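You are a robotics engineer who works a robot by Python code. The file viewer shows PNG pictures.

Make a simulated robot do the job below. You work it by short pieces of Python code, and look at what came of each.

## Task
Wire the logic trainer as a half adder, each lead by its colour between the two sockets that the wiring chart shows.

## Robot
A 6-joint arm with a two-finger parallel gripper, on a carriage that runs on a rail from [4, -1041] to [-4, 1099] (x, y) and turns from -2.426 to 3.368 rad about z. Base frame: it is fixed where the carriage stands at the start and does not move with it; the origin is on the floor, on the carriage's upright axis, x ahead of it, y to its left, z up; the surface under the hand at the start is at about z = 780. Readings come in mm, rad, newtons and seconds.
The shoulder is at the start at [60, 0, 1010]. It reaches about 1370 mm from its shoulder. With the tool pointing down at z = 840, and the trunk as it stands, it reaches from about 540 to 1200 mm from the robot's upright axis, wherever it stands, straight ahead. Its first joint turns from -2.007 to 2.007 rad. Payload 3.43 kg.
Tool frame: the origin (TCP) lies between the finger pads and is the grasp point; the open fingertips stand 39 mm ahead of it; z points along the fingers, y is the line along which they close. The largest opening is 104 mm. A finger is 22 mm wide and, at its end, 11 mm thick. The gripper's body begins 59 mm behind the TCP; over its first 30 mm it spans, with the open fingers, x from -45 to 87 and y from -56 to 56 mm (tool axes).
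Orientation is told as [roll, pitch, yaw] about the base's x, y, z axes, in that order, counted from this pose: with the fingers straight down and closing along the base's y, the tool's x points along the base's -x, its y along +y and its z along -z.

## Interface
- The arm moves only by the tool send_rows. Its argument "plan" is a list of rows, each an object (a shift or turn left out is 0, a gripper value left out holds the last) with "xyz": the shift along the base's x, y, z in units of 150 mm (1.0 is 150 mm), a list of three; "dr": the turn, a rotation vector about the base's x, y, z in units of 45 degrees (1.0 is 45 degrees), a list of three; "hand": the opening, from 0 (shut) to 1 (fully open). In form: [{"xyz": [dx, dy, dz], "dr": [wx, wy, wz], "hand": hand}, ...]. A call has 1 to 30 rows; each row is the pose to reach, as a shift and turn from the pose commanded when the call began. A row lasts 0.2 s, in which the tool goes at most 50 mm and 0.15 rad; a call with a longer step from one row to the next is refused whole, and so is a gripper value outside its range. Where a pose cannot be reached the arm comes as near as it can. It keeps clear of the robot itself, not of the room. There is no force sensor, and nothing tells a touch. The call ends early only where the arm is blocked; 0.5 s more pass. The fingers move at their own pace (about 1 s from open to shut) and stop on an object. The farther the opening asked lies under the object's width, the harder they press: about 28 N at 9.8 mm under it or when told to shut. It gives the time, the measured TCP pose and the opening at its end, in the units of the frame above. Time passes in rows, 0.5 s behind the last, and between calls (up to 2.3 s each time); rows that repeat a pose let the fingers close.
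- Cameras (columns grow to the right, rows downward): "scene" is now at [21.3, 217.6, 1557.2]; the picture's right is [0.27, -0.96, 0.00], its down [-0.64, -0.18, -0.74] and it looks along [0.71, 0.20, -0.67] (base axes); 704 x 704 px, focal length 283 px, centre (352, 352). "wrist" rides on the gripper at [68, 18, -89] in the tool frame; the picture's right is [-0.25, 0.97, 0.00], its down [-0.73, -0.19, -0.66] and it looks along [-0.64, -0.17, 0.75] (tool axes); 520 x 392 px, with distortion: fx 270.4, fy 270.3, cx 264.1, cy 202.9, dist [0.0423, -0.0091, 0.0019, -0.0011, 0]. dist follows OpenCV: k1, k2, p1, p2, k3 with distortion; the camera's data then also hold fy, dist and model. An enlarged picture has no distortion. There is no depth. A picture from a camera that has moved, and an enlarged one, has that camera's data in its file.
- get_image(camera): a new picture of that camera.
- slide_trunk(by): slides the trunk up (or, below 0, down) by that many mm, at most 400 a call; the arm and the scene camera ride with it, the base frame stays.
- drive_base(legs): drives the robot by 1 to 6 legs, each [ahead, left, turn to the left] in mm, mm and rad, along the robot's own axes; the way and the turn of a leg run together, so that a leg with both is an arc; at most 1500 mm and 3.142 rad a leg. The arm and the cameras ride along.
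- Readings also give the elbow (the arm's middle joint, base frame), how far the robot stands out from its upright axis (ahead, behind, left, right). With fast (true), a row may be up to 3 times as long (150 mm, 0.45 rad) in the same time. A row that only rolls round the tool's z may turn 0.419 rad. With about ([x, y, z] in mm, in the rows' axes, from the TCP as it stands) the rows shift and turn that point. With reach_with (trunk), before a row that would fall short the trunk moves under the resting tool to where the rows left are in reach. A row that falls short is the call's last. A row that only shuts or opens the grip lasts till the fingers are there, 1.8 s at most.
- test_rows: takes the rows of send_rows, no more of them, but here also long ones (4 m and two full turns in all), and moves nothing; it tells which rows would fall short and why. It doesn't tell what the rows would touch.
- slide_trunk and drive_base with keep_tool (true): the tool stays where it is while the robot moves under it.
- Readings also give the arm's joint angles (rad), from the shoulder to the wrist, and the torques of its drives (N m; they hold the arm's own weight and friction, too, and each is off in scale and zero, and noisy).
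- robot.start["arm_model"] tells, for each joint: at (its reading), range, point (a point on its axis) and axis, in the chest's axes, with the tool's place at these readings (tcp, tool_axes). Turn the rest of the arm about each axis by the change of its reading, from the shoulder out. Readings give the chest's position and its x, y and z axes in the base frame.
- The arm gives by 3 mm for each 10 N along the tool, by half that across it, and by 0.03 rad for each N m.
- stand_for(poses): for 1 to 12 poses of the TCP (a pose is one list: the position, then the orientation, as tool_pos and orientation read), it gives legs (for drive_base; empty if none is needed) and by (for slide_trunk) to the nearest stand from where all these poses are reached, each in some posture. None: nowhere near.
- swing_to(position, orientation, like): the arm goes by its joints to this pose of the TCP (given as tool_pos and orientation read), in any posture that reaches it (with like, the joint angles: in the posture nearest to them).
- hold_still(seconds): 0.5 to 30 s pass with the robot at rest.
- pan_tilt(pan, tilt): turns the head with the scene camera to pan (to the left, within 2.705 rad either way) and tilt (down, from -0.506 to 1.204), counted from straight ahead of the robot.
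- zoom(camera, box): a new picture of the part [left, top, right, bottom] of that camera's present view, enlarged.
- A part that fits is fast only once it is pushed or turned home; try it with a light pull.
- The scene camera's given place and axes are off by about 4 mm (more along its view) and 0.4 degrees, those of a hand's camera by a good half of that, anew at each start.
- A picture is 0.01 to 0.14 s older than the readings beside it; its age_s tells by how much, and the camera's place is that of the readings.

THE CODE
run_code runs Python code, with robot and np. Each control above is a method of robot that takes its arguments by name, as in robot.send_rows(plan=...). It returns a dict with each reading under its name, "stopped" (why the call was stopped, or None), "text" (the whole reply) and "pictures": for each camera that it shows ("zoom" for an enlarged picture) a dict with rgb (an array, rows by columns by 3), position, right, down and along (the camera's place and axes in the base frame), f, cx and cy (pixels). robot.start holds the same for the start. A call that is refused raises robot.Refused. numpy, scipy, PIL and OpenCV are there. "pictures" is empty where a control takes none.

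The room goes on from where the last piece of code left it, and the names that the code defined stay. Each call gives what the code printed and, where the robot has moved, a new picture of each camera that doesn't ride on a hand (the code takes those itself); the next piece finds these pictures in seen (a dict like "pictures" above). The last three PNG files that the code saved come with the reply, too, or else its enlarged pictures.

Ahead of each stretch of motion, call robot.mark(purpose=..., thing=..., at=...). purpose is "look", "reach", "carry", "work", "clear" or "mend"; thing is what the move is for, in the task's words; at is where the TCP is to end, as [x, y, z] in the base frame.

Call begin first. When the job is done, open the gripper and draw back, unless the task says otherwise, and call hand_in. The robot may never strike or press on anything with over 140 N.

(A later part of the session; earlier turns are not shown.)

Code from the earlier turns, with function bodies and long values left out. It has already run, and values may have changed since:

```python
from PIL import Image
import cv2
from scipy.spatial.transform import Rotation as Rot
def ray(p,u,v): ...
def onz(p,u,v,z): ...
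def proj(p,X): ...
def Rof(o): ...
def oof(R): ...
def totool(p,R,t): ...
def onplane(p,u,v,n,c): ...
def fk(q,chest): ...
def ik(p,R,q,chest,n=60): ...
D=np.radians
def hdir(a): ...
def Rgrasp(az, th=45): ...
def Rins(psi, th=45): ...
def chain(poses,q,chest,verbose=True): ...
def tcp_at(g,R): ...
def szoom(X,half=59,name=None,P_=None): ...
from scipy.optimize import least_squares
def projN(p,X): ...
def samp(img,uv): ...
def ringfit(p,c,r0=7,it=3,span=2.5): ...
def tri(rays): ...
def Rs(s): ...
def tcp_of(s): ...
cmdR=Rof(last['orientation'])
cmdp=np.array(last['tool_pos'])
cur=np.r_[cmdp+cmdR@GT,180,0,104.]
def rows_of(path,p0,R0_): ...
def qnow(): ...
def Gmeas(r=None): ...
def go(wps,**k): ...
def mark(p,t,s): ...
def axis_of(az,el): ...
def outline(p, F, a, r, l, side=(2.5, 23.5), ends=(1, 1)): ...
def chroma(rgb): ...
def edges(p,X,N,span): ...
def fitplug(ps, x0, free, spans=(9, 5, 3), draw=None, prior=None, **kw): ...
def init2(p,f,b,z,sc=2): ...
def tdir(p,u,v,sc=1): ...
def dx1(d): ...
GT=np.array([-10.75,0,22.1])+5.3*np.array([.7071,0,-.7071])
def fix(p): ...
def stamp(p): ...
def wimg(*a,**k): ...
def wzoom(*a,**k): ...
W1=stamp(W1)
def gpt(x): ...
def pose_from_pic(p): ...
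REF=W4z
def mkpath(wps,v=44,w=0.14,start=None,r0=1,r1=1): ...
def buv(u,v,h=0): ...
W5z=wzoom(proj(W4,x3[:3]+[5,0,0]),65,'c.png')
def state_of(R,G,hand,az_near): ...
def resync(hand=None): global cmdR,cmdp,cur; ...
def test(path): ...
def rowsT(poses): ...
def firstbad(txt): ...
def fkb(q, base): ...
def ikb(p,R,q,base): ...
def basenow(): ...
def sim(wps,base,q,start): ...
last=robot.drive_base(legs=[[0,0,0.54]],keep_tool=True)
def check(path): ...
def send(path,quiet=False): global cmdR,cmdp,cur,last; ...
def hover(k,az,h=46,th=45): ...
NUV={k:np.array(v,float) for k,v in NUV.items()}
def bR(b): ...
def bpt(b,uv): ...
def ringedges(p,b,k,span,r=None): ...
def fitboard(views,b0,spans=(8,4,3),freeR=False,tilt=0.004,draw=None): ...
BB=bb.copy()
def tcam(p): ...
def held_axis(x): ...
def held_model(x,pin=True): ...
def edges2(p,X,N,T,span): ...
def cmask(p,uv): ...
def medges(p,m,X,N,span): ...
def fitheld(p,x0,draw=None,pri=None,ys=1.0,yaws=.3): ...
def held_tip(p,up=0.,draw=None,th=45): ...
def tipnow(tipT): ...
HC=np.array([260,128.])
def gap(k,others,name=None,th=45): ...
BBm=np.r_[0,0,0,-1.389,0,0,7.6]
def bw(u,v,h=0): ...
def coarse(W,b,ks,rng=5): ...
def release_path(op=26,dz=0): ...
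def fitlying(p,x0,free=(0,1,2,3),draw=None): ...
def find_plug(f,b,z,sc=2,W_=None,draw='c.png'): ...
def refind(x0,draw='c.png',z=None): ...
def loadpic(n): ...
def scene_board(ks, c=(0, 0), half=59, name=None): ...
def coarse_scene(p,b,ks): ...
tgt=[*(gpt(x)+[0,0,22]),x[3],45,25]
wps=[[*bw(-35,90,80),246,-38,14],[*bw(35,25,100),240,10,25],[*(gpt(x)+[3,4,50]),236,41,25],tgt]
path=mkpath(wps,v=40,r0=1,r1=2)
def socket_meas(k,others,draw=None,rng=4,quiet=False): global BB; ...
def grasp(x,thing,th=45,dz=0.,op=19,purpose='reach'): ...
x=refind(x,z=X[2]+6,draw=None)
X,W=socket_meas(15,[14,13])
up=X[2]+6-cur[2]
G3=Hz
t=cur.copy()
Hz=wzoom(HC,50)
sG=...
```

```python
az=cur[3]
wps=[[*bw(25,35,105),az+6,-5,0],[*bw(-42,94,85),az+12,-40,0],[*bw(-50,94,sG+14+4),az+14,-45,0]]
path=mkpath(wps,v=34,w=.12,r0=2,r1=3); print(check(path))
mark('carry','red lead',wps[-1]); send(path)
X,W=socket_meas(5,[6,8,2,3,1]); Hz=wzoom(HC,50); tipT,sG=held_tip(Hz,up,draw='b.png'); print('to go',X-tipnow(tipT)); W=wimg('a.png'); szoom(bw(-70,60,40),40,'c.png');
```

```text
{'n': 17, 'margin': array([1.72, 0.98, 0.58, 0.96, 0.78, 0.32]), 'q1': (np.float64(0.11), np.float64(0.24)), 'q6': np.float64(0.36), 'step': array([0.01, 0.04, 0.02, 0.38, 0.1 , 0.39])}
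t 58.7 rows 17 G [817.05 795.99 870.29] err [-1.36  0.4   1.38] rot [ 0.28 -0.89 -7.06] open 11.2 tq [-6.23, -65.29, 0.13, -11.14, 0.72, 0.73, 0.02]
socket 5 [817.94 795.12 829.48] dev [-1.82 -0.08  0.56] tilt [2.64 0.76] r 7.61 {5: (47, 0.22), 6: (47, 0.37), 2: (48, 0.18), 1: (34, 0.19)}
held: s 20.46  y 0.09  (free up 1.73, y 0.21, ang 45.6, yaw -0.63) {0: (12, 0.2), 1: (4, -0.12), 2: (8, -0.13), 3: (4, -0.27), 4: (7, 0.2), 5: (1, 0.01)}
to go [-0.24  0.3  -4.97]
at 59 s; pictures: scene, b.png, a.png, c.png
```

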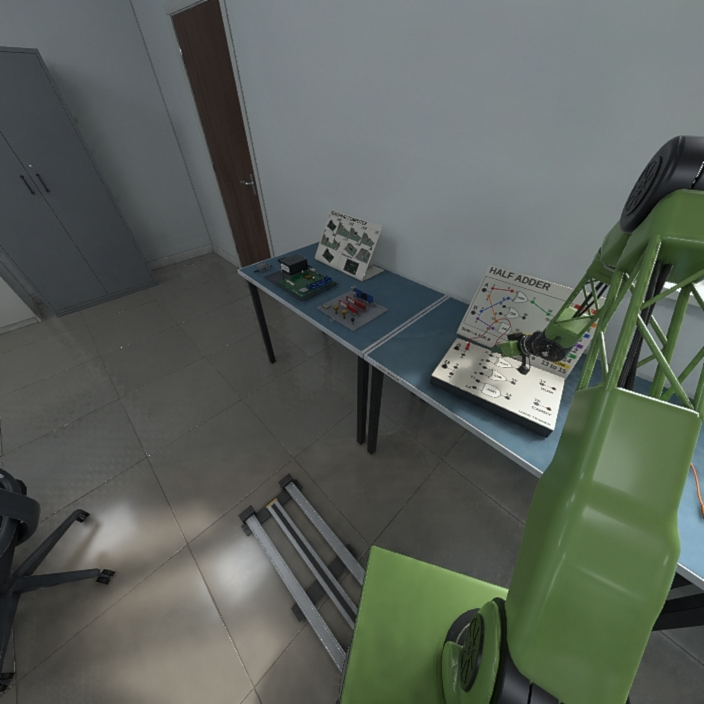

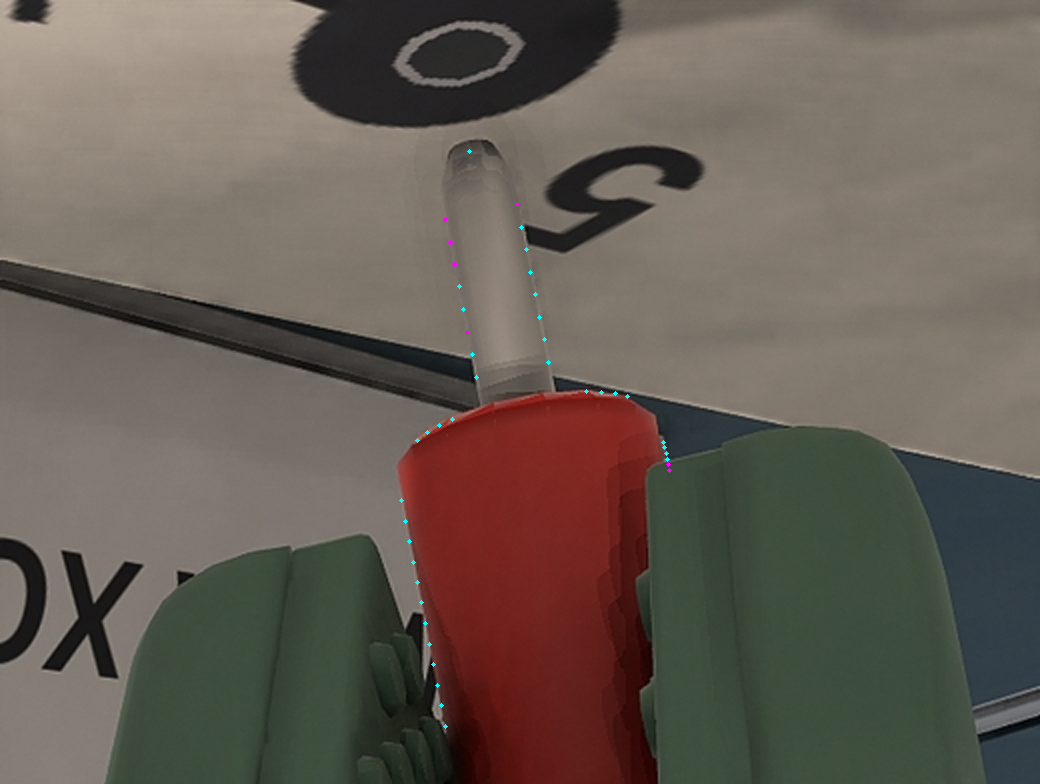

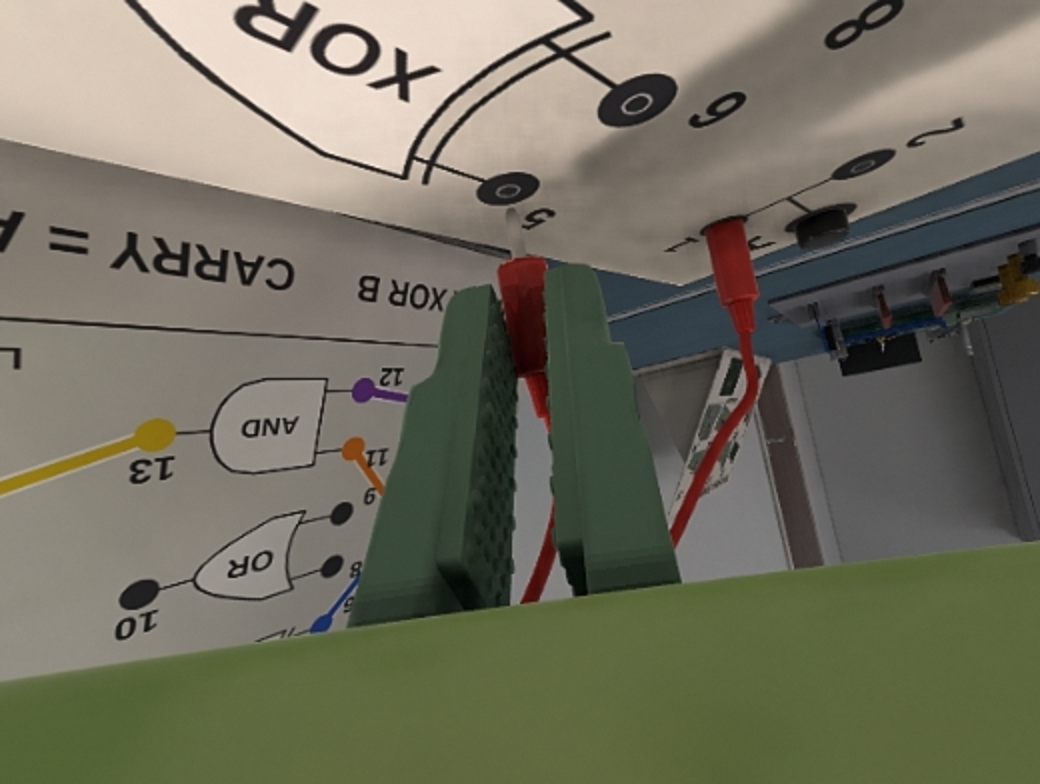

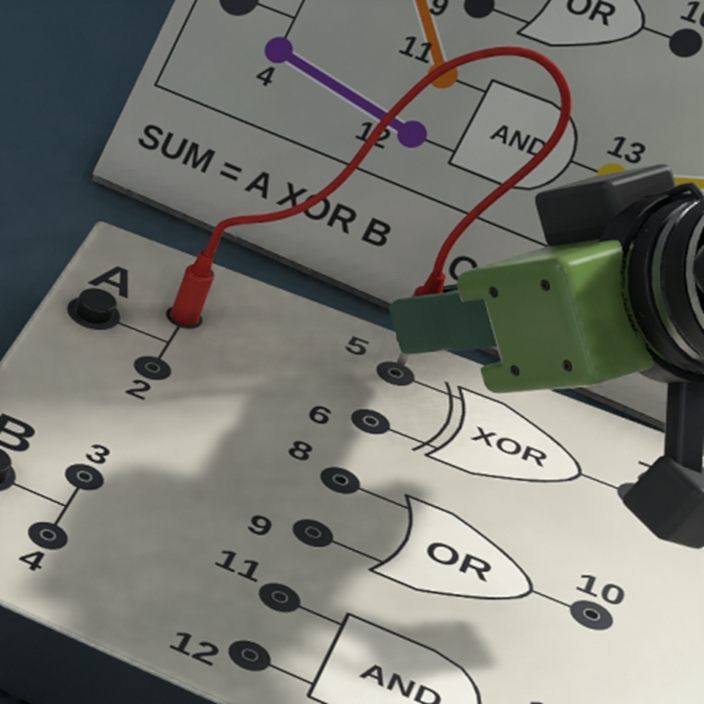

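```python
def scene_check(k,ks,tipT,name='a.png'):
    q,b,info=scene_board(ks,NUV[k],59)
    X=bpt(BB,NUV[k])[0]; rel=tipnow(tipT)-X; T=bw(*NUV[k])+rel
    u=proj(q,T); c=np.round(u).astype(int); h=30; sc=12
    im=cv2.resize(q['rgb'][c[1]-h:c[1]+h,c[0]-h:c[0]+h],None,fx=sc,fy=sc,interpolation=cv2.INTER_CUBIC)
    for P_,col in ((T,(0,255,255)),(T+[0,0,3],(0,255,255)),(T+[0,0,6],(0,255,255)),(bw(*NUV[k]),(255,0,255))):
        v=(proj(q,P_)-c+h+.5)*sc; cv2.circle(im,(int(v[0]),int(v[1])),3,col,-1)
    Image.fromarray(im).save(name); print('px per mm',q['f']/((T-q['position'])@q['along'])*sc)
scene_check(5,[5,6,8,9,2,3,4,11,10],tipT)
```

```text
px per mm 19.25473580541959
at 59 s; pictures: a.png
```

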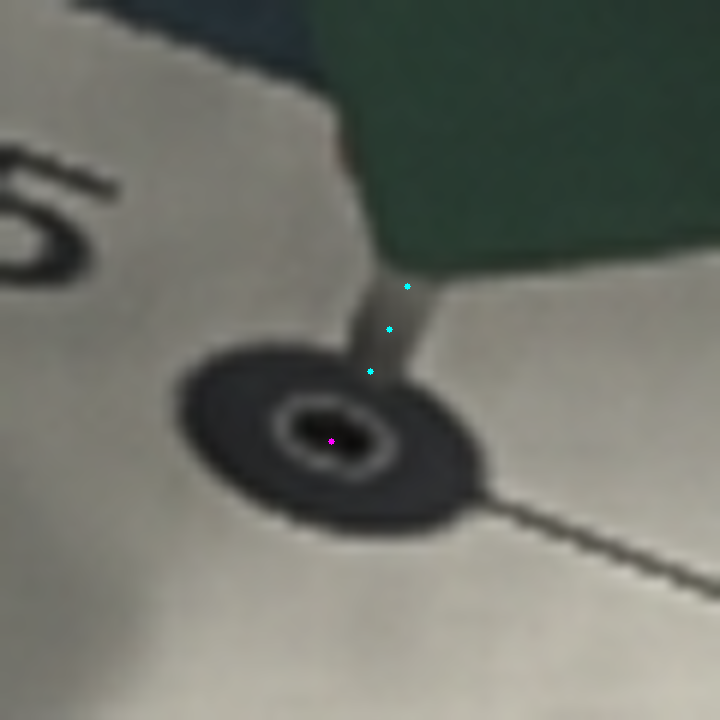

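```python
def measure(k,others,up,name=None,th=45):
    X,W=socket_meas(k,others); Hz=wzoom(HC,50,name); tT,sG=held_tip(Hz,up,th=th); d=X-tipnow(tT); print('  lateral',d[:2],'depth in %.2f'%d[2]); return d,sG
def insert(k,others,up,d,thing,th=45):
    t1=cur.copy(); t1[:2]+=d[:2]; t1[2]+=min(0,d[2]+1.8); t2=t1.copy(); t2[2]=cur[2]+d[2]-.8; t3=t2.copy(); t3[2]-=2.7
    tf=t3.copy(); tf[2]-=10.5
    mark('work',thing,tf); send([t1,t2,t3])
    d,s=measure(k,others,up,'a.png',th)
    assert d[2]>2.0 and np.linalg.norm(d[:2])<1.3,'not in'
    t=cur.copy(); t[:2]+=d[:2]*.5; t[2]-=14-d[2]+3.2
    go([t],v=4.5,r0=0,r1=1)
    d,s=measure(k,others,up,'a.png',th)
    assert d[2]>13.3,'not home'
    over=BBm[2]+(Gmeas()-cur[:3])[2]*0-BB[2]
    t=cur.copy(); t[2]+=4.3; send([t])
    d,s=measure(k,others,up,'b.png',th)
    assert d[2]>13.3,'came out'
insert(5,[6,8,2,3,1],up,X-tipnow(tipT),'red lead')
```

```text
t 59.7 rows 3 G [819.59 794.99 860.76] err [ 1.43 -0.9   0.32] rot [ 3.98 -2.42  2.94] open 12.3 tq [-6.47, -64.49, 0.26, -7.11, 0.55, 0.52, -0.06]
socket 5 [817.88 795.2  829.49] dev [ 0.9  -1.29 -0.49] tilt [3.61 3.4 ] r 7.62 {5: (43, 0.24), 6: (47, 0.46), 2: (48, 0.11), 1: (34, 0.14)}
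held: s 20.41  y 0.08  (free up -1.02, y -0.17, ang 47.0, yaw -0.36) {0: (12, 0.1), 1: (4, 0.03), 2: (8, -0.08), 3: (7, 0.02), 4: (8, 0.05)}
  lateral [-0.06 -0.06] depth in 3.46
t 60.6 rows 4 G [818.24 795.61 851.55] err [ 0.11 -0.24  4.85] rot [ 8.59 -4.35  0.93] open 12.3 tq [-5.36, -55.14, 0.12, -6.67, 0.26, -0.97, 0.04]
socket 5 [817.96 795.73 825.93] dev [-0.34 -0.1   0.48] tilt [2.1  2.29] r 7.62 {5: (33, 0.27), 6: (47, 0.34), 8: (45, 0.65), 2: (48, 0.11), 1: (34, 0.14)}
held: s 20.51  y 0.20  (free up -1.05, y -0.05, ang 45.3, yaw 0.16) {0: (12, -0.03), 1: (4, 0.0), 2: (8, -0.03)}
  lateral [0.21 0.24] depth in 13.75
t 61.1 rows 1 G [818.37 795.84 851.53] err [ 0.24 -0.02  0.53] rot [-1.67  2.23  2.06] open 12.3 tq [-4.28, -68.03, -1.99, -9.82, 0.78, 1.04, -0.13]
socket 5 [817.77 795.42 830.25] dev [-0.4  -0.19  0.49] tilt [-0.72  3.87] r 7.61 {5: (33, 0.27), 6: (47, 0.32), 8: (46, 0.56), 2: (48, 0.1), 1: (34, 0.11)}
held: s 20.49  y 0.21  (free up -1.03, y -0.04, ang 45.8, yaw 0.12) {0: (12, -0.03), 1: (4, 0.0), 2: (8, 0.01)}
  lateral [0.24 0.28] depth in 13.74
at 61 s; pictures: scene, a.png, b.png
```

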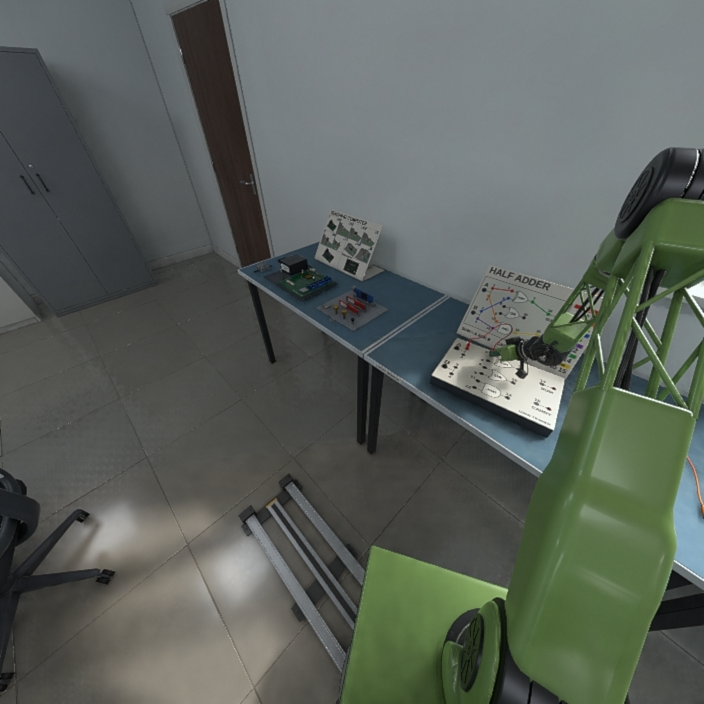

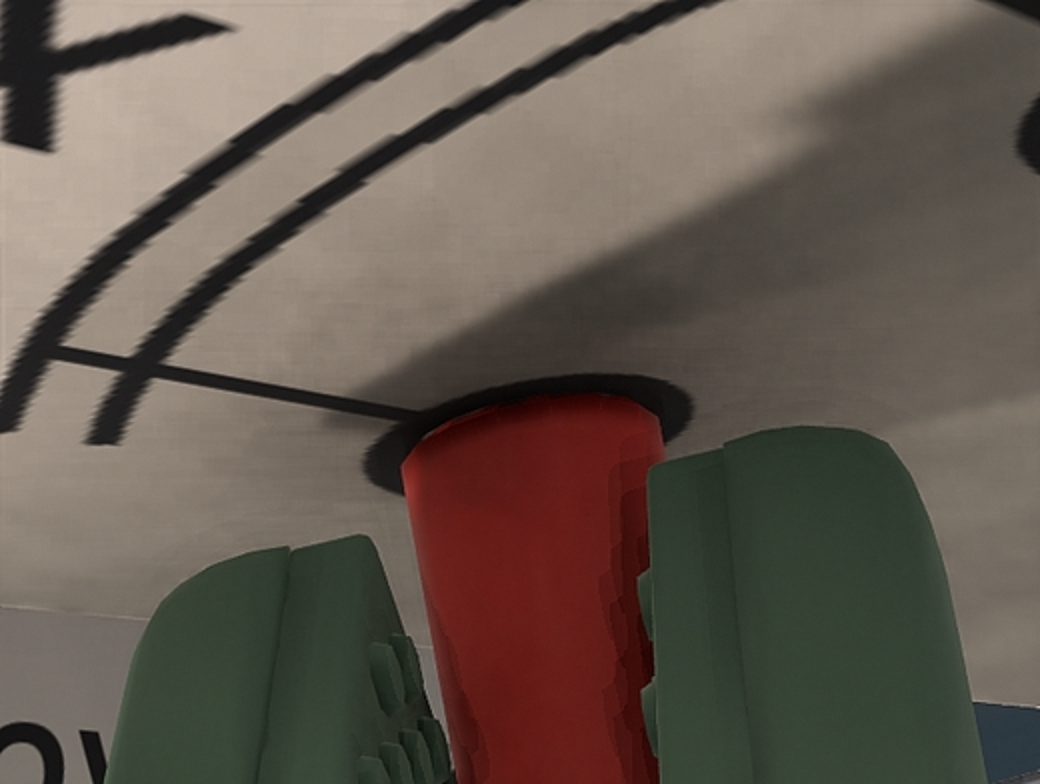

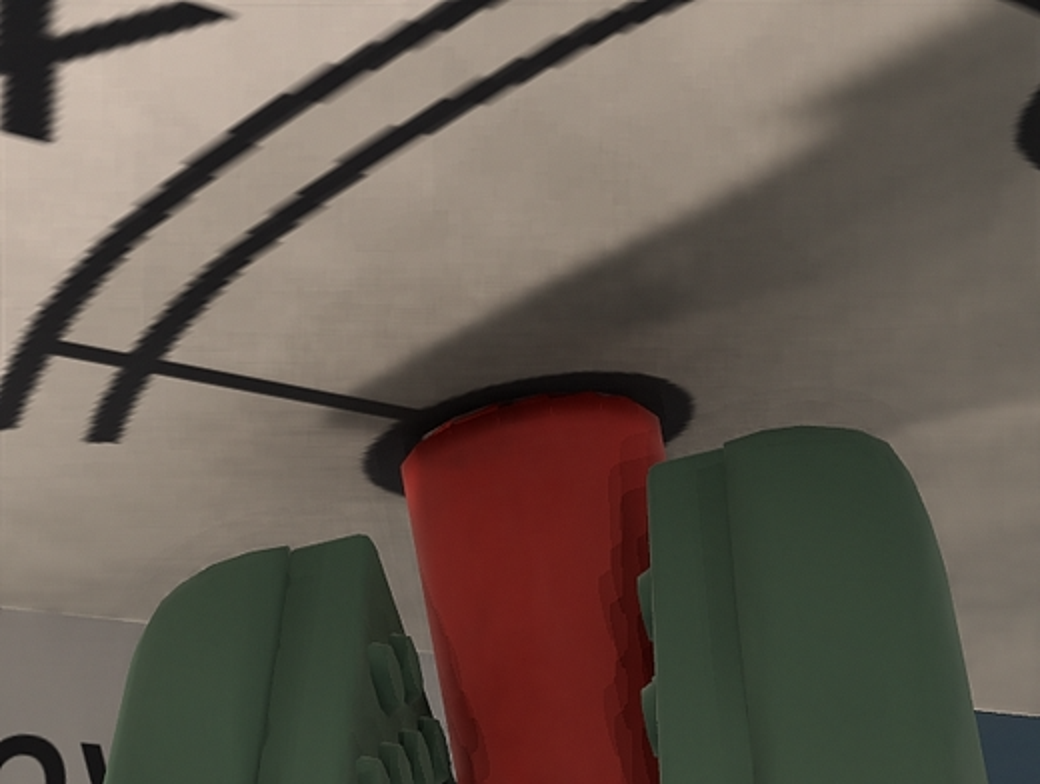

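```python
def release(thing,dist=42,op=24,dz=-.8):
    s=cur.copy(); s[2]+=dz; s[5]=op; back=s.copy(); back[:3]+=-Rs(s)[:,2]*dist
    return s,back
def clear_then(thing,wps,purpose,thing2,dist=42,op=24,**k):
    s,back=release(thing,dist,op); path=np.vstack([[s],mkpath([back]+wps,start=s,r0=2,r1=2,**k)]); c=check(path); print(c)
    i=1+int(np.argmax(np.linalg.norm(path[1:,:3]-s[:3],axis=1)>dist))+1
    path[i:,5]=wps[-1][5]
    if len(path)<=30 and purpose=='clear':
        mark('clear',thing,path[-1]); send(path)
    else:
        mark('clear',thing,path[i-1]); send(path[:i]); mark(purpose,thing2,path[-1]); send(path[i:])
def turned(s,da):
    b=basenow(); Rz=Rot.from_euler('z',da).as_matrix(); c=np.array([b[0],b[1],0]); s=np.array(s,float); s[:3]=c+Rz@(s[:3]-c); s[3]+=np.degrees(da); return s
def turn_to(h,purpose,thing):
    global last,cur,cmdp,cmdR
    b0=basenow(); da=h-b0[2]; mark(purpose,thing,turned(cur,da))
    last=robot.drive_base(legs=[[0,0,float(da)]])
    if last['stopped']: print(last['text']); raise RuntimeError('stopped')
    b1=basenow(); Rz=Rot.from_euler('z',b1[2]-b0[2]).as_matrix()
    cur[:3]=np.array([b1[0],b1[1],b1[3]])+Rz@(cur[:3]-[b0[0],b0[1],b0[3]]); cur[3]+=np.degrees(b1[2]-b0[2]); cmdp=tcp_of(cur); cmdR=Rs(cur)
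    print('t',last['t'],'base',b1,'G',cur,'err',Gmeas()-cur[:3],'rot',Rot.from_matrix(Rof(last['orientation'])@cmdR.T).as_rotvec()*1000,'open',last['opening'])
# near plugs, from the first wrist picture
NP={}
for k,(f,b) in dict(orange=((112,577),(122,625)),blue=((331,404),(331,455)),purple=((490,502),(494,560)),green=((659,241),(667,295))).items():
    NP[k]=np.array(init2(W1,f,b,786.3)); print(k,NP[k])
NP['orange'][3]=193.5; NP['blue'][3]=179; NP['purple'][3]=181; NP['green'][3]=183
clear_then('red lead',[[*bw(50,30,120),232,-15,26],[745,530,950,216,15,26]],'clear','')
szoom(bw(-60,50,40),50,'a.png')
turn_to(0.11,'reach','orange lead')
x=NP['orange']; tgt=[*(gpt(x)+[0,0,25]),x[3],45,26]
path=mkpath([[*(gpt(x)+[3,5,70]),x[3],42,26],tgt],r0=1,r1=2); print(check(path)); mark('reach','orange lead',tgt); send(path)
x=refind(x); W=wimg('b.png')
```

```text
orange [690.08 171.18 786.3  190.6    0.     6.    26.  ]
blue [614.44 303.56 786.3  174.57   0.     6.    26.  ]
purple [671.86 380.98 786.3  177.72   0.     6.    26.  ]
green [560.21 474.95 786.3  180.78   0.     6.    26.  ]
{'n': 13, 'margin': array([1.6 , 0.93, 0.52, 0.93, 1.17, 0.28]), 'q1': (np.float64(0.24), np.float64(0.35)), 'q6': np.float64(0.32), 'step': array([0.03, 0.07, 0.03, 0.49, 0.13, 0.55])}
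t 64.8 rows 13 G [746.19 527.86 951.76] err [ 1.19 -2.14  1.76] rot [-1.29 -3.16 -0.54] open 25.5 tq [-4.71, -59.4, -1.1, -11.71, 0.41, 0.5, -0.1]
t 66.5 base [  -1.9   399.8     0.11 1009.6 ] G [733.79 216.18 950.   192.1   15.    26.  ] err [-0.71 -0.35 -0.14] rot [ 0.17 -0.78 -0.16] open 25.5
{'n': 7, 'margin': array([1.6 , 0.98, 0.69, 2.51, 0.8 , 2.68]), 'q1': (np.float64(0.34), np.float64(0.35)), 'q6': np.float64(0.89), 'step': array([0.01, 0.07, 0.04, 0.05, 0.1 , 0.02])}
t 68.2 rows 7 G [709.7  172.88 810.88] err [ 0.17 -2.97 -0.42] rot [-2.2   0.09  0.5 ] open 25.5 tq [-3.64, -72.22, -1.04, -10.13, 0.12, 0.95, 0.01]
plug [690.57 174.63 786.27 193.94   0.     6.    26.  ] res 0.11 n 40 uv [ 537.62 -144.    -44.03]
at 68 s; pictures: scene, a.png, c.png, b.png
```

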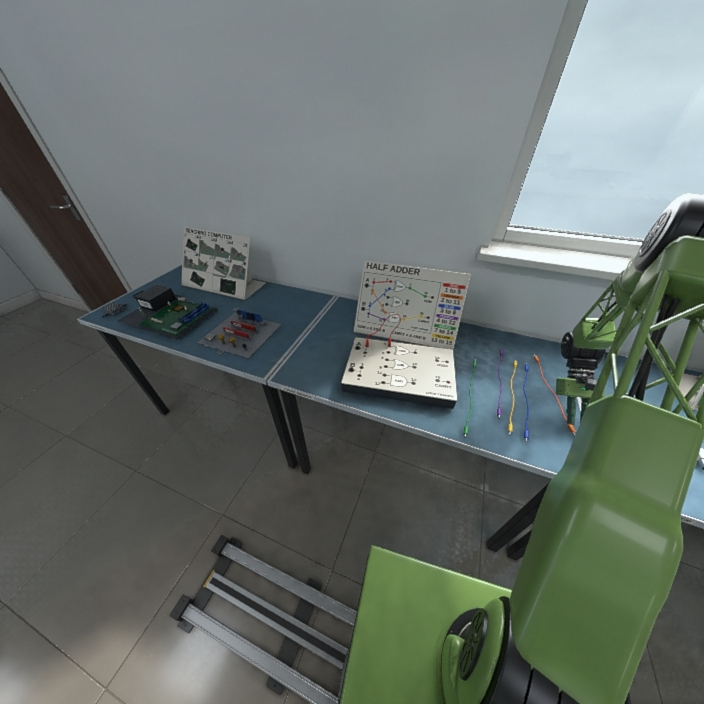

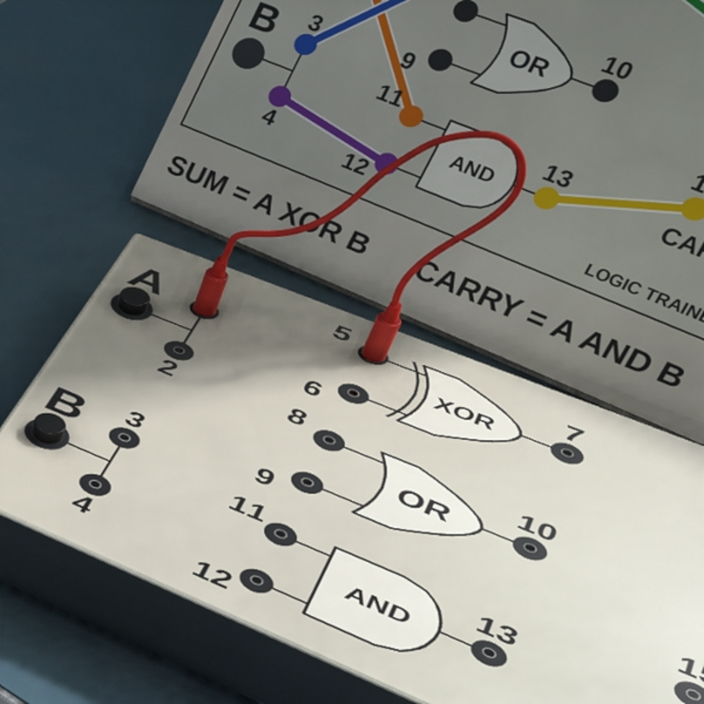

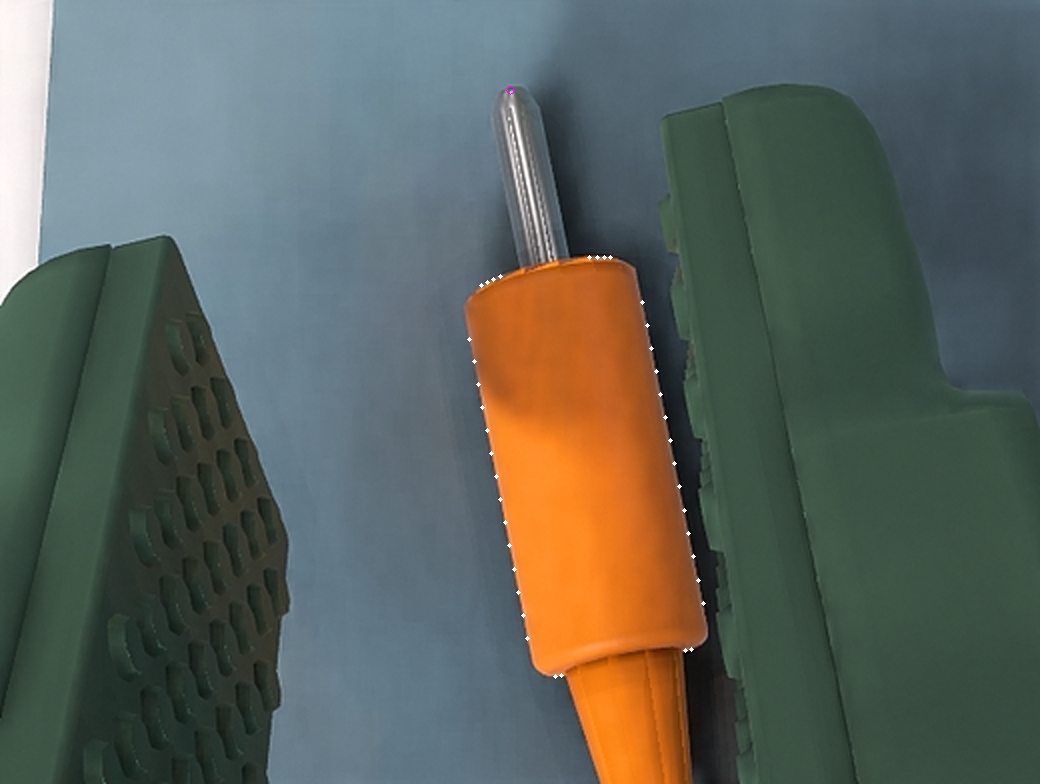

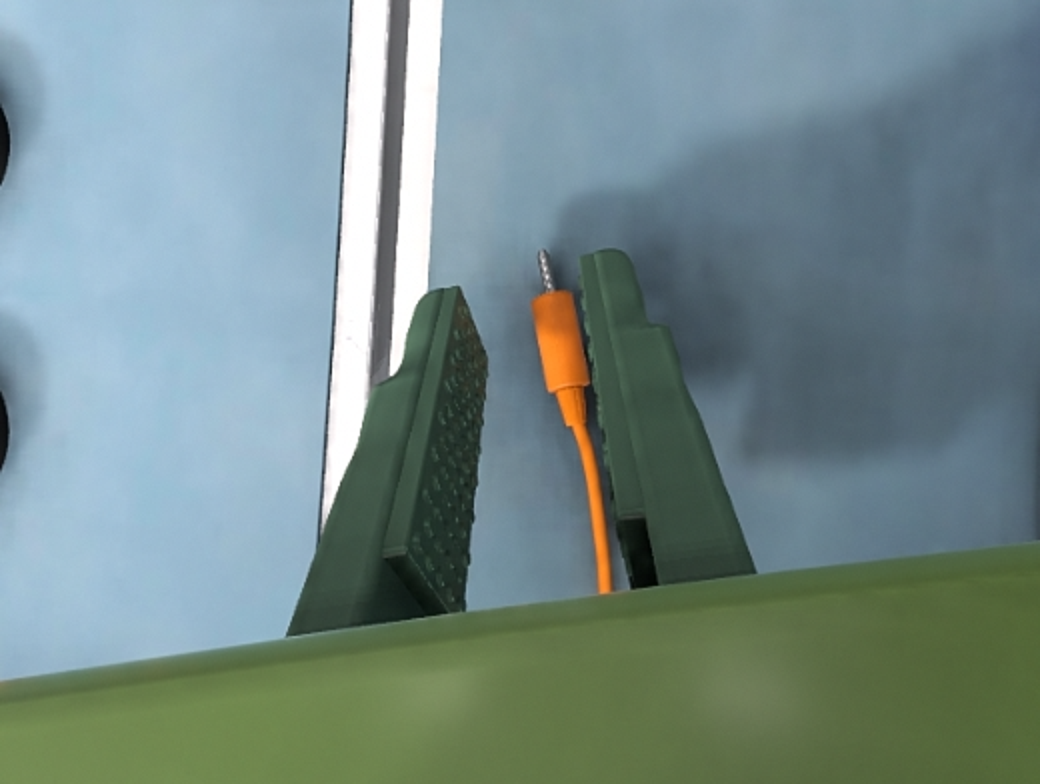

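```python
grasp(x,'orange lead',dz=-1.5)
Hz=wzoom(HC,50); tipT,sG=held_tip(Hz,.8,draw='a.png'); assert 11<last['opening']<13
s=cur.copy(); top=turned([770,560,1130,140,-40,0],basenow()[2]-0.53); print(top)
wps=[[*(s[:3]+[2,0,22]),s[3],45,0],[*(s[:3]+[25,12,110]),s[3]-10,25,0],[*(top[:3]+[0,-5,-100]),top[3]+28,-12,0],top]
path=mkpath(wps,v=40,w=.13,r0=3,r1=4); print(check(path))
mark('carry','orange lead',top); send(path)
print(last['opening']); szoom(cur[:3]-[0,0,150],80,'b.png');
```

```text
t 69.7 rows 5 G [708.67 178.28 785.6 ] err [-1.31 -1.17  0.83] rot [-2.93  2.98  4.89] open 12.0 tq [-4.95, -70.3, -1.82, -9.64, 0.22, 0.26, 0.08]
held: s 20.03  y -0.23  (free up -8.40, y -1.48, ang 45.0, yaw 0.47) {0: (12, -0.02), 1: (4, 0.11), 2: (8, 0.05), 4: (7, -0.07), 5: (1, -0.01)}
[ 768.43  232.03 1130.    115.99  -40.      0.  ]
{'n': 21, 'margin': array([1.57, 0.72, 0.51, 1.71, 0.8 , 1.01]), 'q1': (np.float64(0.17), np.float64(0.39)), 'q6': np.float64(0.41), 'step': array([0.03, 0.05, 0.03, 0.23, 0.08, 0.31])}
Traceback (most recent call last):
  File "code45", line 7, in <module>
    mark('carry','orange lead',top); send(path)
                                     ~~~~^^^^^^
  File "code21", line 12, in send
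    path=np.array(path,float); c=check(path); assert c['margin'].min()>0.02 and max(np.abs(c['q1']))<.365,c
                                                     ^^^^^^^^^^^^^^^^^^^^^^^^^^^^^^^^^^^^^^^^^^^^^^^^^^^^
AssertionError: {'n': 21, 'margin': array([1.57, 0.72, 0.51, 1.71, 0.8 , 1.01]), 'q1': (np.float64(0.17), np.float64(0.39)), 'q6': np.float64(0.41), 'step': array([0.03, 0.05, 0.03, 0.23, 0.08, 0.31])}
at 70 s; pictures: scene, a.png
```

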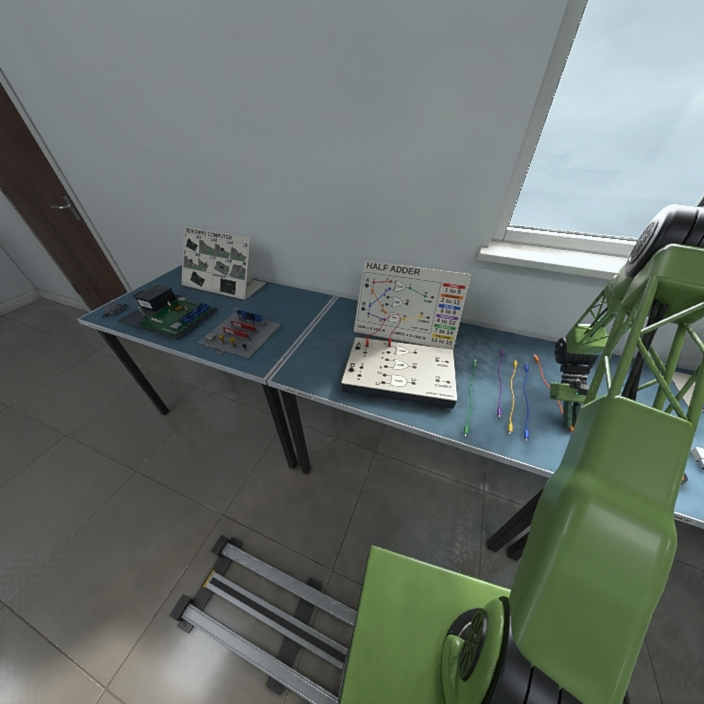

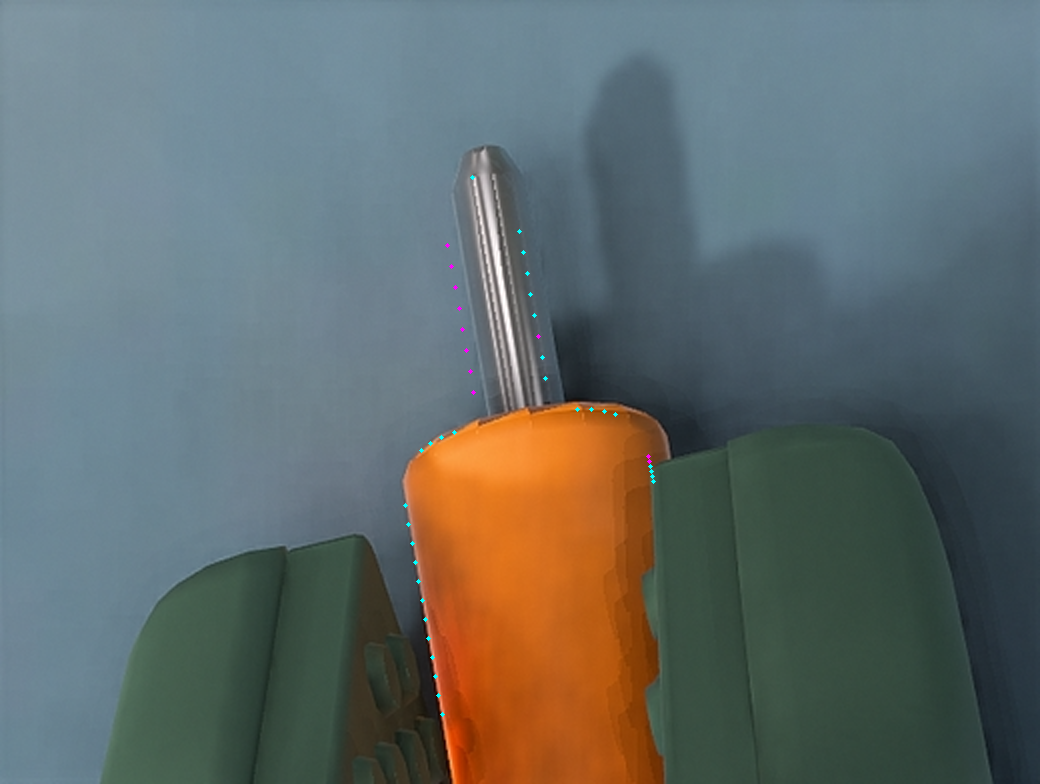

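```python
def held_tip(p,up=0.8,draw=None,th=45):
    p=tcam(p); a=np.array([np.cos(D(th)),0,np.sin(D(th))]); un=np.array([a[2],0,-a[0]]); k=p['f']/1600
    def full(z): return np.r_[GT+un*up+a*z[0]+[0,z[1],0],th,z[2],z[3],14.0]
    z=np.array([20.8,.1,0,1.78]); x=full(z)
    m=cmask(p,projN(p,[x[:3]-a*s+[0,yy,0] for s in (5,6,7) for yy in(-2,0,1)]))
    vf=projN(p,[[10.75,7,22.1]])[0][1]
    for stage,sp in (('m',50*k),('m',12*k),('e',2.5),('p',2.5),('p',2)):
        pin=stage=='p'; X,N,T=held_model(full(z),pin)
        E,V,ok=medges(p,m,X,N,sp) if stage=='m' else edges(p,X,N,sp)
        ok&=~((T==1)&((projN(p,X)[:,1]>vf-5)|(stage=='m')))&(T!=5)
        if sp>20*k: ok&=T==2
        def res(y): return np.r_[((projN(p,held_model(full(y),pin)[0])-E)*V).sum(1)[ok],(y[0]-20.8)/20,(y[1]-.1)/(.05 if sp>20*k else 1),y[2]/1.,(y[3]-1.78)/.1]
        z=least_squares(res,z,loss='soft_l1',f_scale=.5).x
    x=full(z); r=((projN(p,held_model(x,pin)[0])-E)*V).sum(1)
    if draw:
        im=cv2.resize(p['rgb'],None,fx=2,fy=2,interpolation=cv2.INTER_CUBIC)
        for u,o_ in zip(projN(p,held_model(x,pin)[0]),ok): cv2.circle(im,(int(round(u[0]*2+.5)),int(round(u[1]*2+.5))),2,(0,255,255) if o_ else (255,0,255),-1)
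        Image.fromarray(im).save(draw)
    tip=x[:3]+held_axis(x)*14
    print('  held: s %.2f y %.2f yaw %.2f tip y %.2f'%(z[0],z[1],z[2],tip[1]),{int(t):(int(((T==t)&ok).sum()),round(float(np.median(r[(T==t)&ok])),2)) for t in set(T) if ((T==t)&ok).any()})
    return tip,z[0]
for p in (REF,W5z,G3,Hz): tipT,sG=held_tip(p,.8,draw='a.png')
wps=[[*(s[:3]+[2,2,22]),s[3],45,0],[*(s[:3]+[25,30,110]),s[3]-14,27,0],[*(top[:3]+[0,5,-100]),top[3]+24,-12,0],top]
path=mkpath(wps,v=40,w=.13,r0=3,r1=4); print(check(path))
mark('carry','orange lead',top); send(path)
szoom(cur[:3]-[0,0,150],80,'b.png');
```

```text
held: s 21.33 y 0.04 yaw -0.19 tip y -0.01 {0: (12, 0.01), 1: (4, -0.01), 2: (8, 0.07), 3: (6, -0.07), 4: (8, 0.03)}
  held: s 21.37 y 0.13 yaw -0.30 tip y 0.06 {0: (12, 0.08), 1: (5, 0.53), 2: (8, 0.04), 3: (8, -0.12), 4: (8, -0.06)}
  held: s 20.52 y 0.09 yaw -0.45 tip y -0.02 {0: (12, 0.14), 1: (2, 0.85), 2: (8, 0.08), 3: (8, -0.03), 4: (8, 0.01)}
  held: s 20.03 y 0.29 yaw 1.14 tip y 0.57 {0: (12, -0.13), 2: (8, -0.04), 3: (8, 0.1), 4: (4, -0.16)}
{'n': 20, 'margin': array([1.59, 0.72, 0.52, 1.71, 0.8 , 1.01]), 'q1': (np.float64(0.17), np.float64(0.37)), 'q6': np.float64(0.44), 'step': array([0.03, 0.05, 0.03, 0.24, 0.08, 0.32])}
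Traceback (most recent call last):
  File "code46", line 26, in <module>
    mark('carry','orange lead',top); send(path)
                                     ~~~~^^^^^^
  File "code21", line 12, in send
    path=np.array(path,float); c=check(path); assert c['margin'].min()>0.02 and max(np.abs(c['q1']))<.365,c
                                                     ^^^^^^^^^^^^^^^^^^^^^^^^^^^^^^^^^^^^^^^^^^^^^^^^^^^^
AssertionError: {'n': 20, 'margin': array([1.59, 0.72, 0.52, 1.71, 0.8 , 1.01]), 'q1': (np.float64(0.17), np.float64(0.37)), 'q6': np.float64(0.44), 'step': array([0.03, 0.05, 0.03, 0.24, 0.08, 0.32])}
at 70 s; pictures: a.png
```

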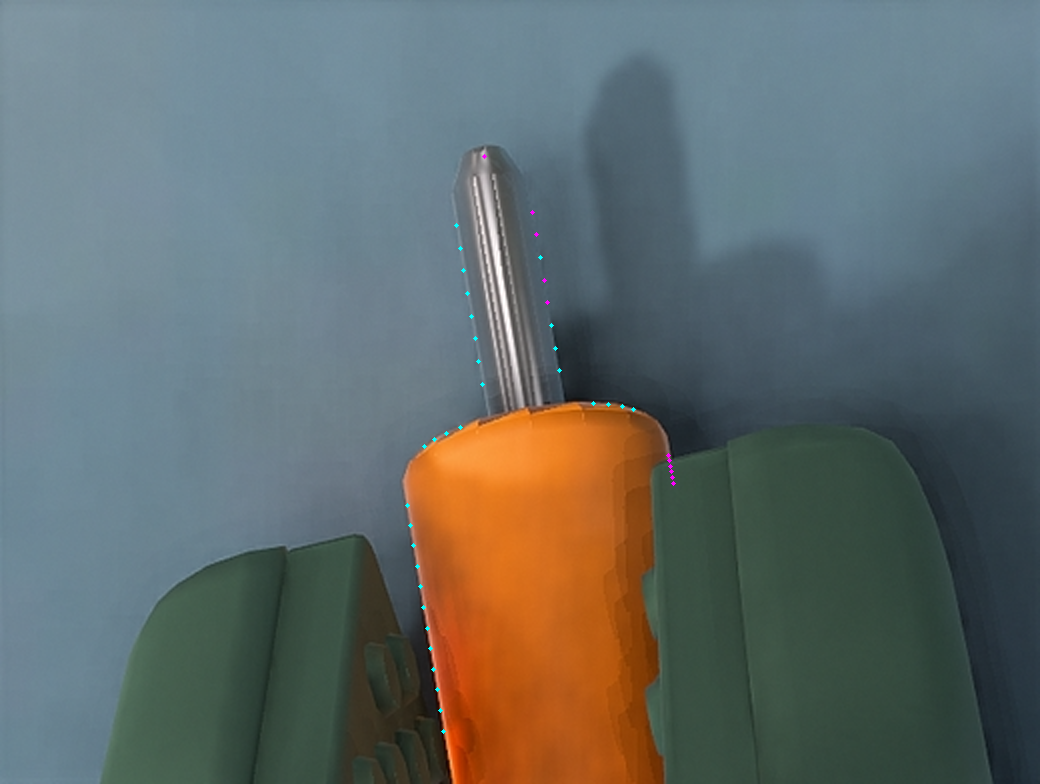

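```python
def lift(thing,h=26,back=4):
    t=cur.copy(); t[:3]+=np.array([0,0,h])-hdir(cur[3])*back
    mark('carry',thing,t); go([t],v=14,r0=2,r1=0)
    assert 10.5<last['opening']<13,'slipped'
    return held_tip(wzoom(HC,50),draw='a.png')
tipT,sG=lift('orange lead'); s=cur.copy()
wps=[[*(s[:3]+[25,36,85]),s[3]-18,30,0],[*(top[:3]+[0,10,-100]),top[3]+20,-12,0],top]
path=mkpath(wps,v=40,w=.13,r0=2,r1=4); print(check(path))
mark('carry','orange lead',top); send(path)
szoom(cur[:3]-[0,0,150],80,'b.png');
```

```text
t 70.6 rows 3 G [712.92 179.67 811.48] err [-0.94 -0.74  0.71] rot [-3.58 -0.27  4.3 ] open 12.0 tq [-3.81, -67.98, -0.89, -8.5, 0.54, 1.25, 0.04]
  held: s 19.95 y 0.37 yaw 0.74 tip y 0.55 {0: (12, 0.04), 2: (8, -0.15), 3: (8, 0.08), 4: (8, 0.04)}
{'n': 19, 'margin': array([1.59, 0.72, 0.52, 1.71, 0.81, 1.01]), 'q1': (np.float64(0.17), np.float64(0.37)), 'q6': np.float64(0.46), 'step': array([0.03, 0.05, 0.03, 0.23, 0.09, 0.3 ])}
Traceback (most recent call last):
  File "code47", line 10, in <module>
    mark('carry','orange lead',top); send(path)
                                     ~~~~^^^^^^
  File "code21", line 12, in send
    path=np.array(path,float); c=check(path); assert c['margin'].min()>0.02 and max(np.abs(c['q1']))<.365,c
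                                                     ^^^^^^^^^^^^^^^^^^^^^^^^^^^^^^^^^^^^^^^^^^^^^^^^^^^^
AssertionError: {'n': 19, 'margin': array([1.59, 0.72, 0.52, 1.71, 0.81, 1.01]), 'q1': (np.float64(0.17), np.float64(0.37)), 'q6': np.float64(0.46), 'step': array([0.03, 0.05, 0.03, 0.23, 0.09, 0.3 ])}
at 71 s; pictures: scene, a.png
```

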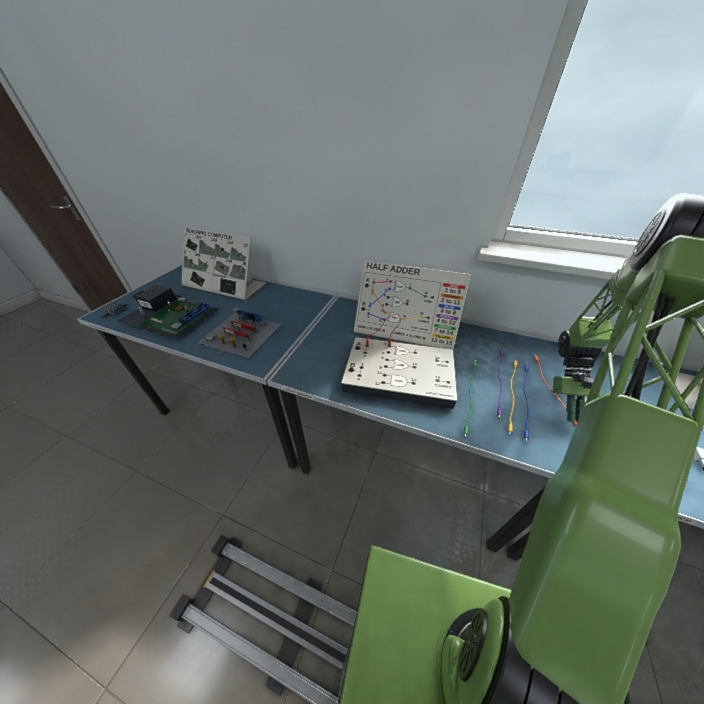

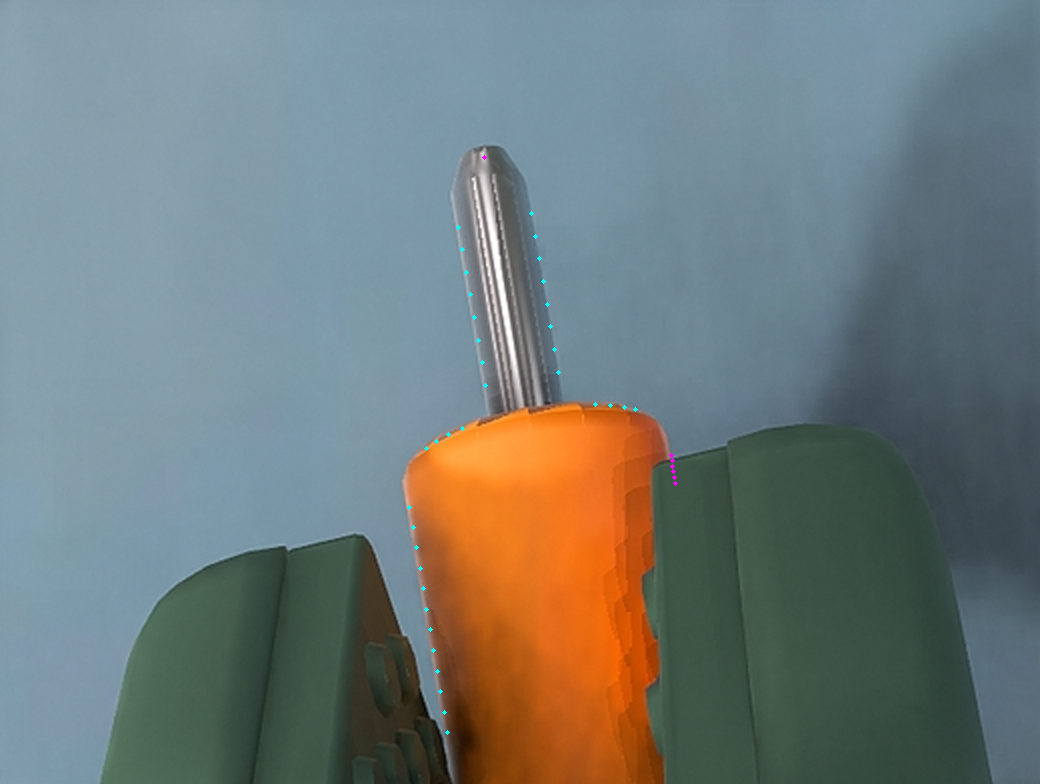

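```python
wps=[[*(s[:3]+[25,30,85]),s[3]-8,24,0],[*(top[:3]+[0,5,-100]),top[3]+34,-6,0],top]
path=mkpath(wps,v=40,w=.13,r0=2,r1=4); print(check(path))
mark('carry','orange lead',top); send(path)
turn_to(0.53,'carry','orange lead')
szoom(cur[:3]-[0,0,150],80,'b.png');
```

```text
{'n': 19, 'margin': array([1.6 , 0.71, 0.52, 1.71, 0.83, 1.01]), 'q1': (np.float64(0.17), np.float64(0.36)), 'q6': np.float64(0.45), 'step': array([0.03, 0.06, 0.03, 0.23, 0.08, 0.31])}
t 74.7 rows 19 G [ 768.01  230.99 1131.19] err [-0.42 -1.04  1.19] rot [-2.57 -1.26  5.1 ] open 12.0 tq [-5.05, -47.41, 0.95, -13.45, 0.14, 0.35, -0.06]
t 76.3 base [  -2.    400.      0.53 1009.6 ] G [ 770.38  558.07 1130.    139.85  -40.      0.  ] err [ 0.88 -1.38  0.46] rot [-6.76 -3.29  1.22] open 12.0
at 77 s; pictures: scene, b.png
```

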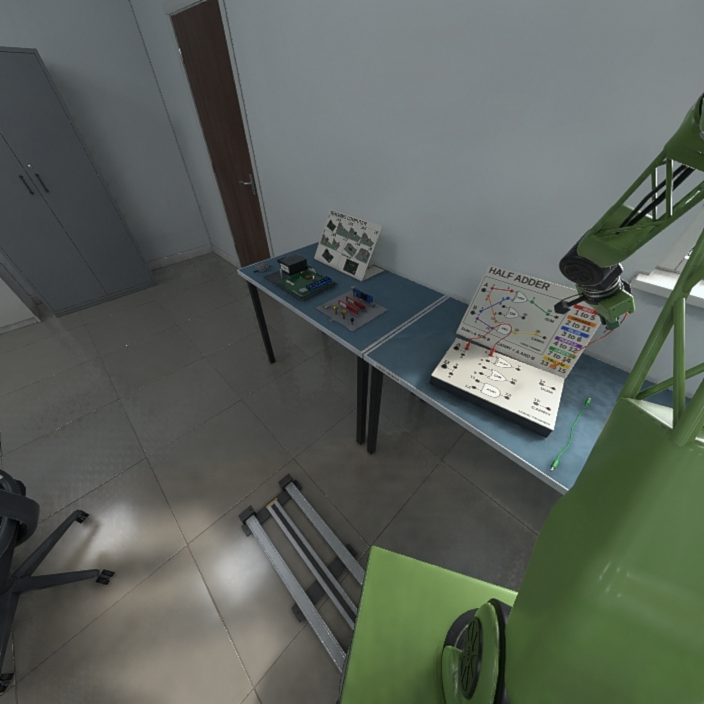

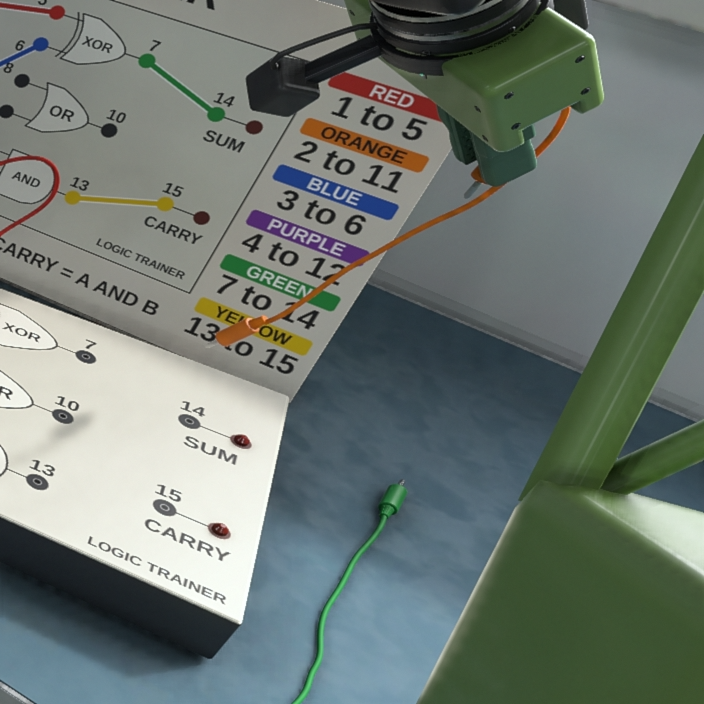

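```python
def track(color_ref,n=14):
    P=robot.get_image(camera='scene')['pictures']['scene']; out=[]; ims=[]
    u,v=proj(P,cur[:3]-[0,0,200]+hdir(cur[3]+180)*40); box=[int(u-60),int(v-60),int(u+60),int(v+60)]
    for i in range(n):
        p=robot.zoom(camera='scene',box=box)['pictures']['zoom']; ims.append(p['rgb'])
    A=np.array(ims).astype(float); med=np.median(A,0); dv=np.abs(A-med).sum(3); idx=dv.argmax(0)
    comp=np.take_along_axis(A,idx[None,...,None],0)[0]
    Image.fromarray(comp.astype(np.uint8)).save('a.png')
track(None)
```

```text
at 81 s; pictures: a.png
```

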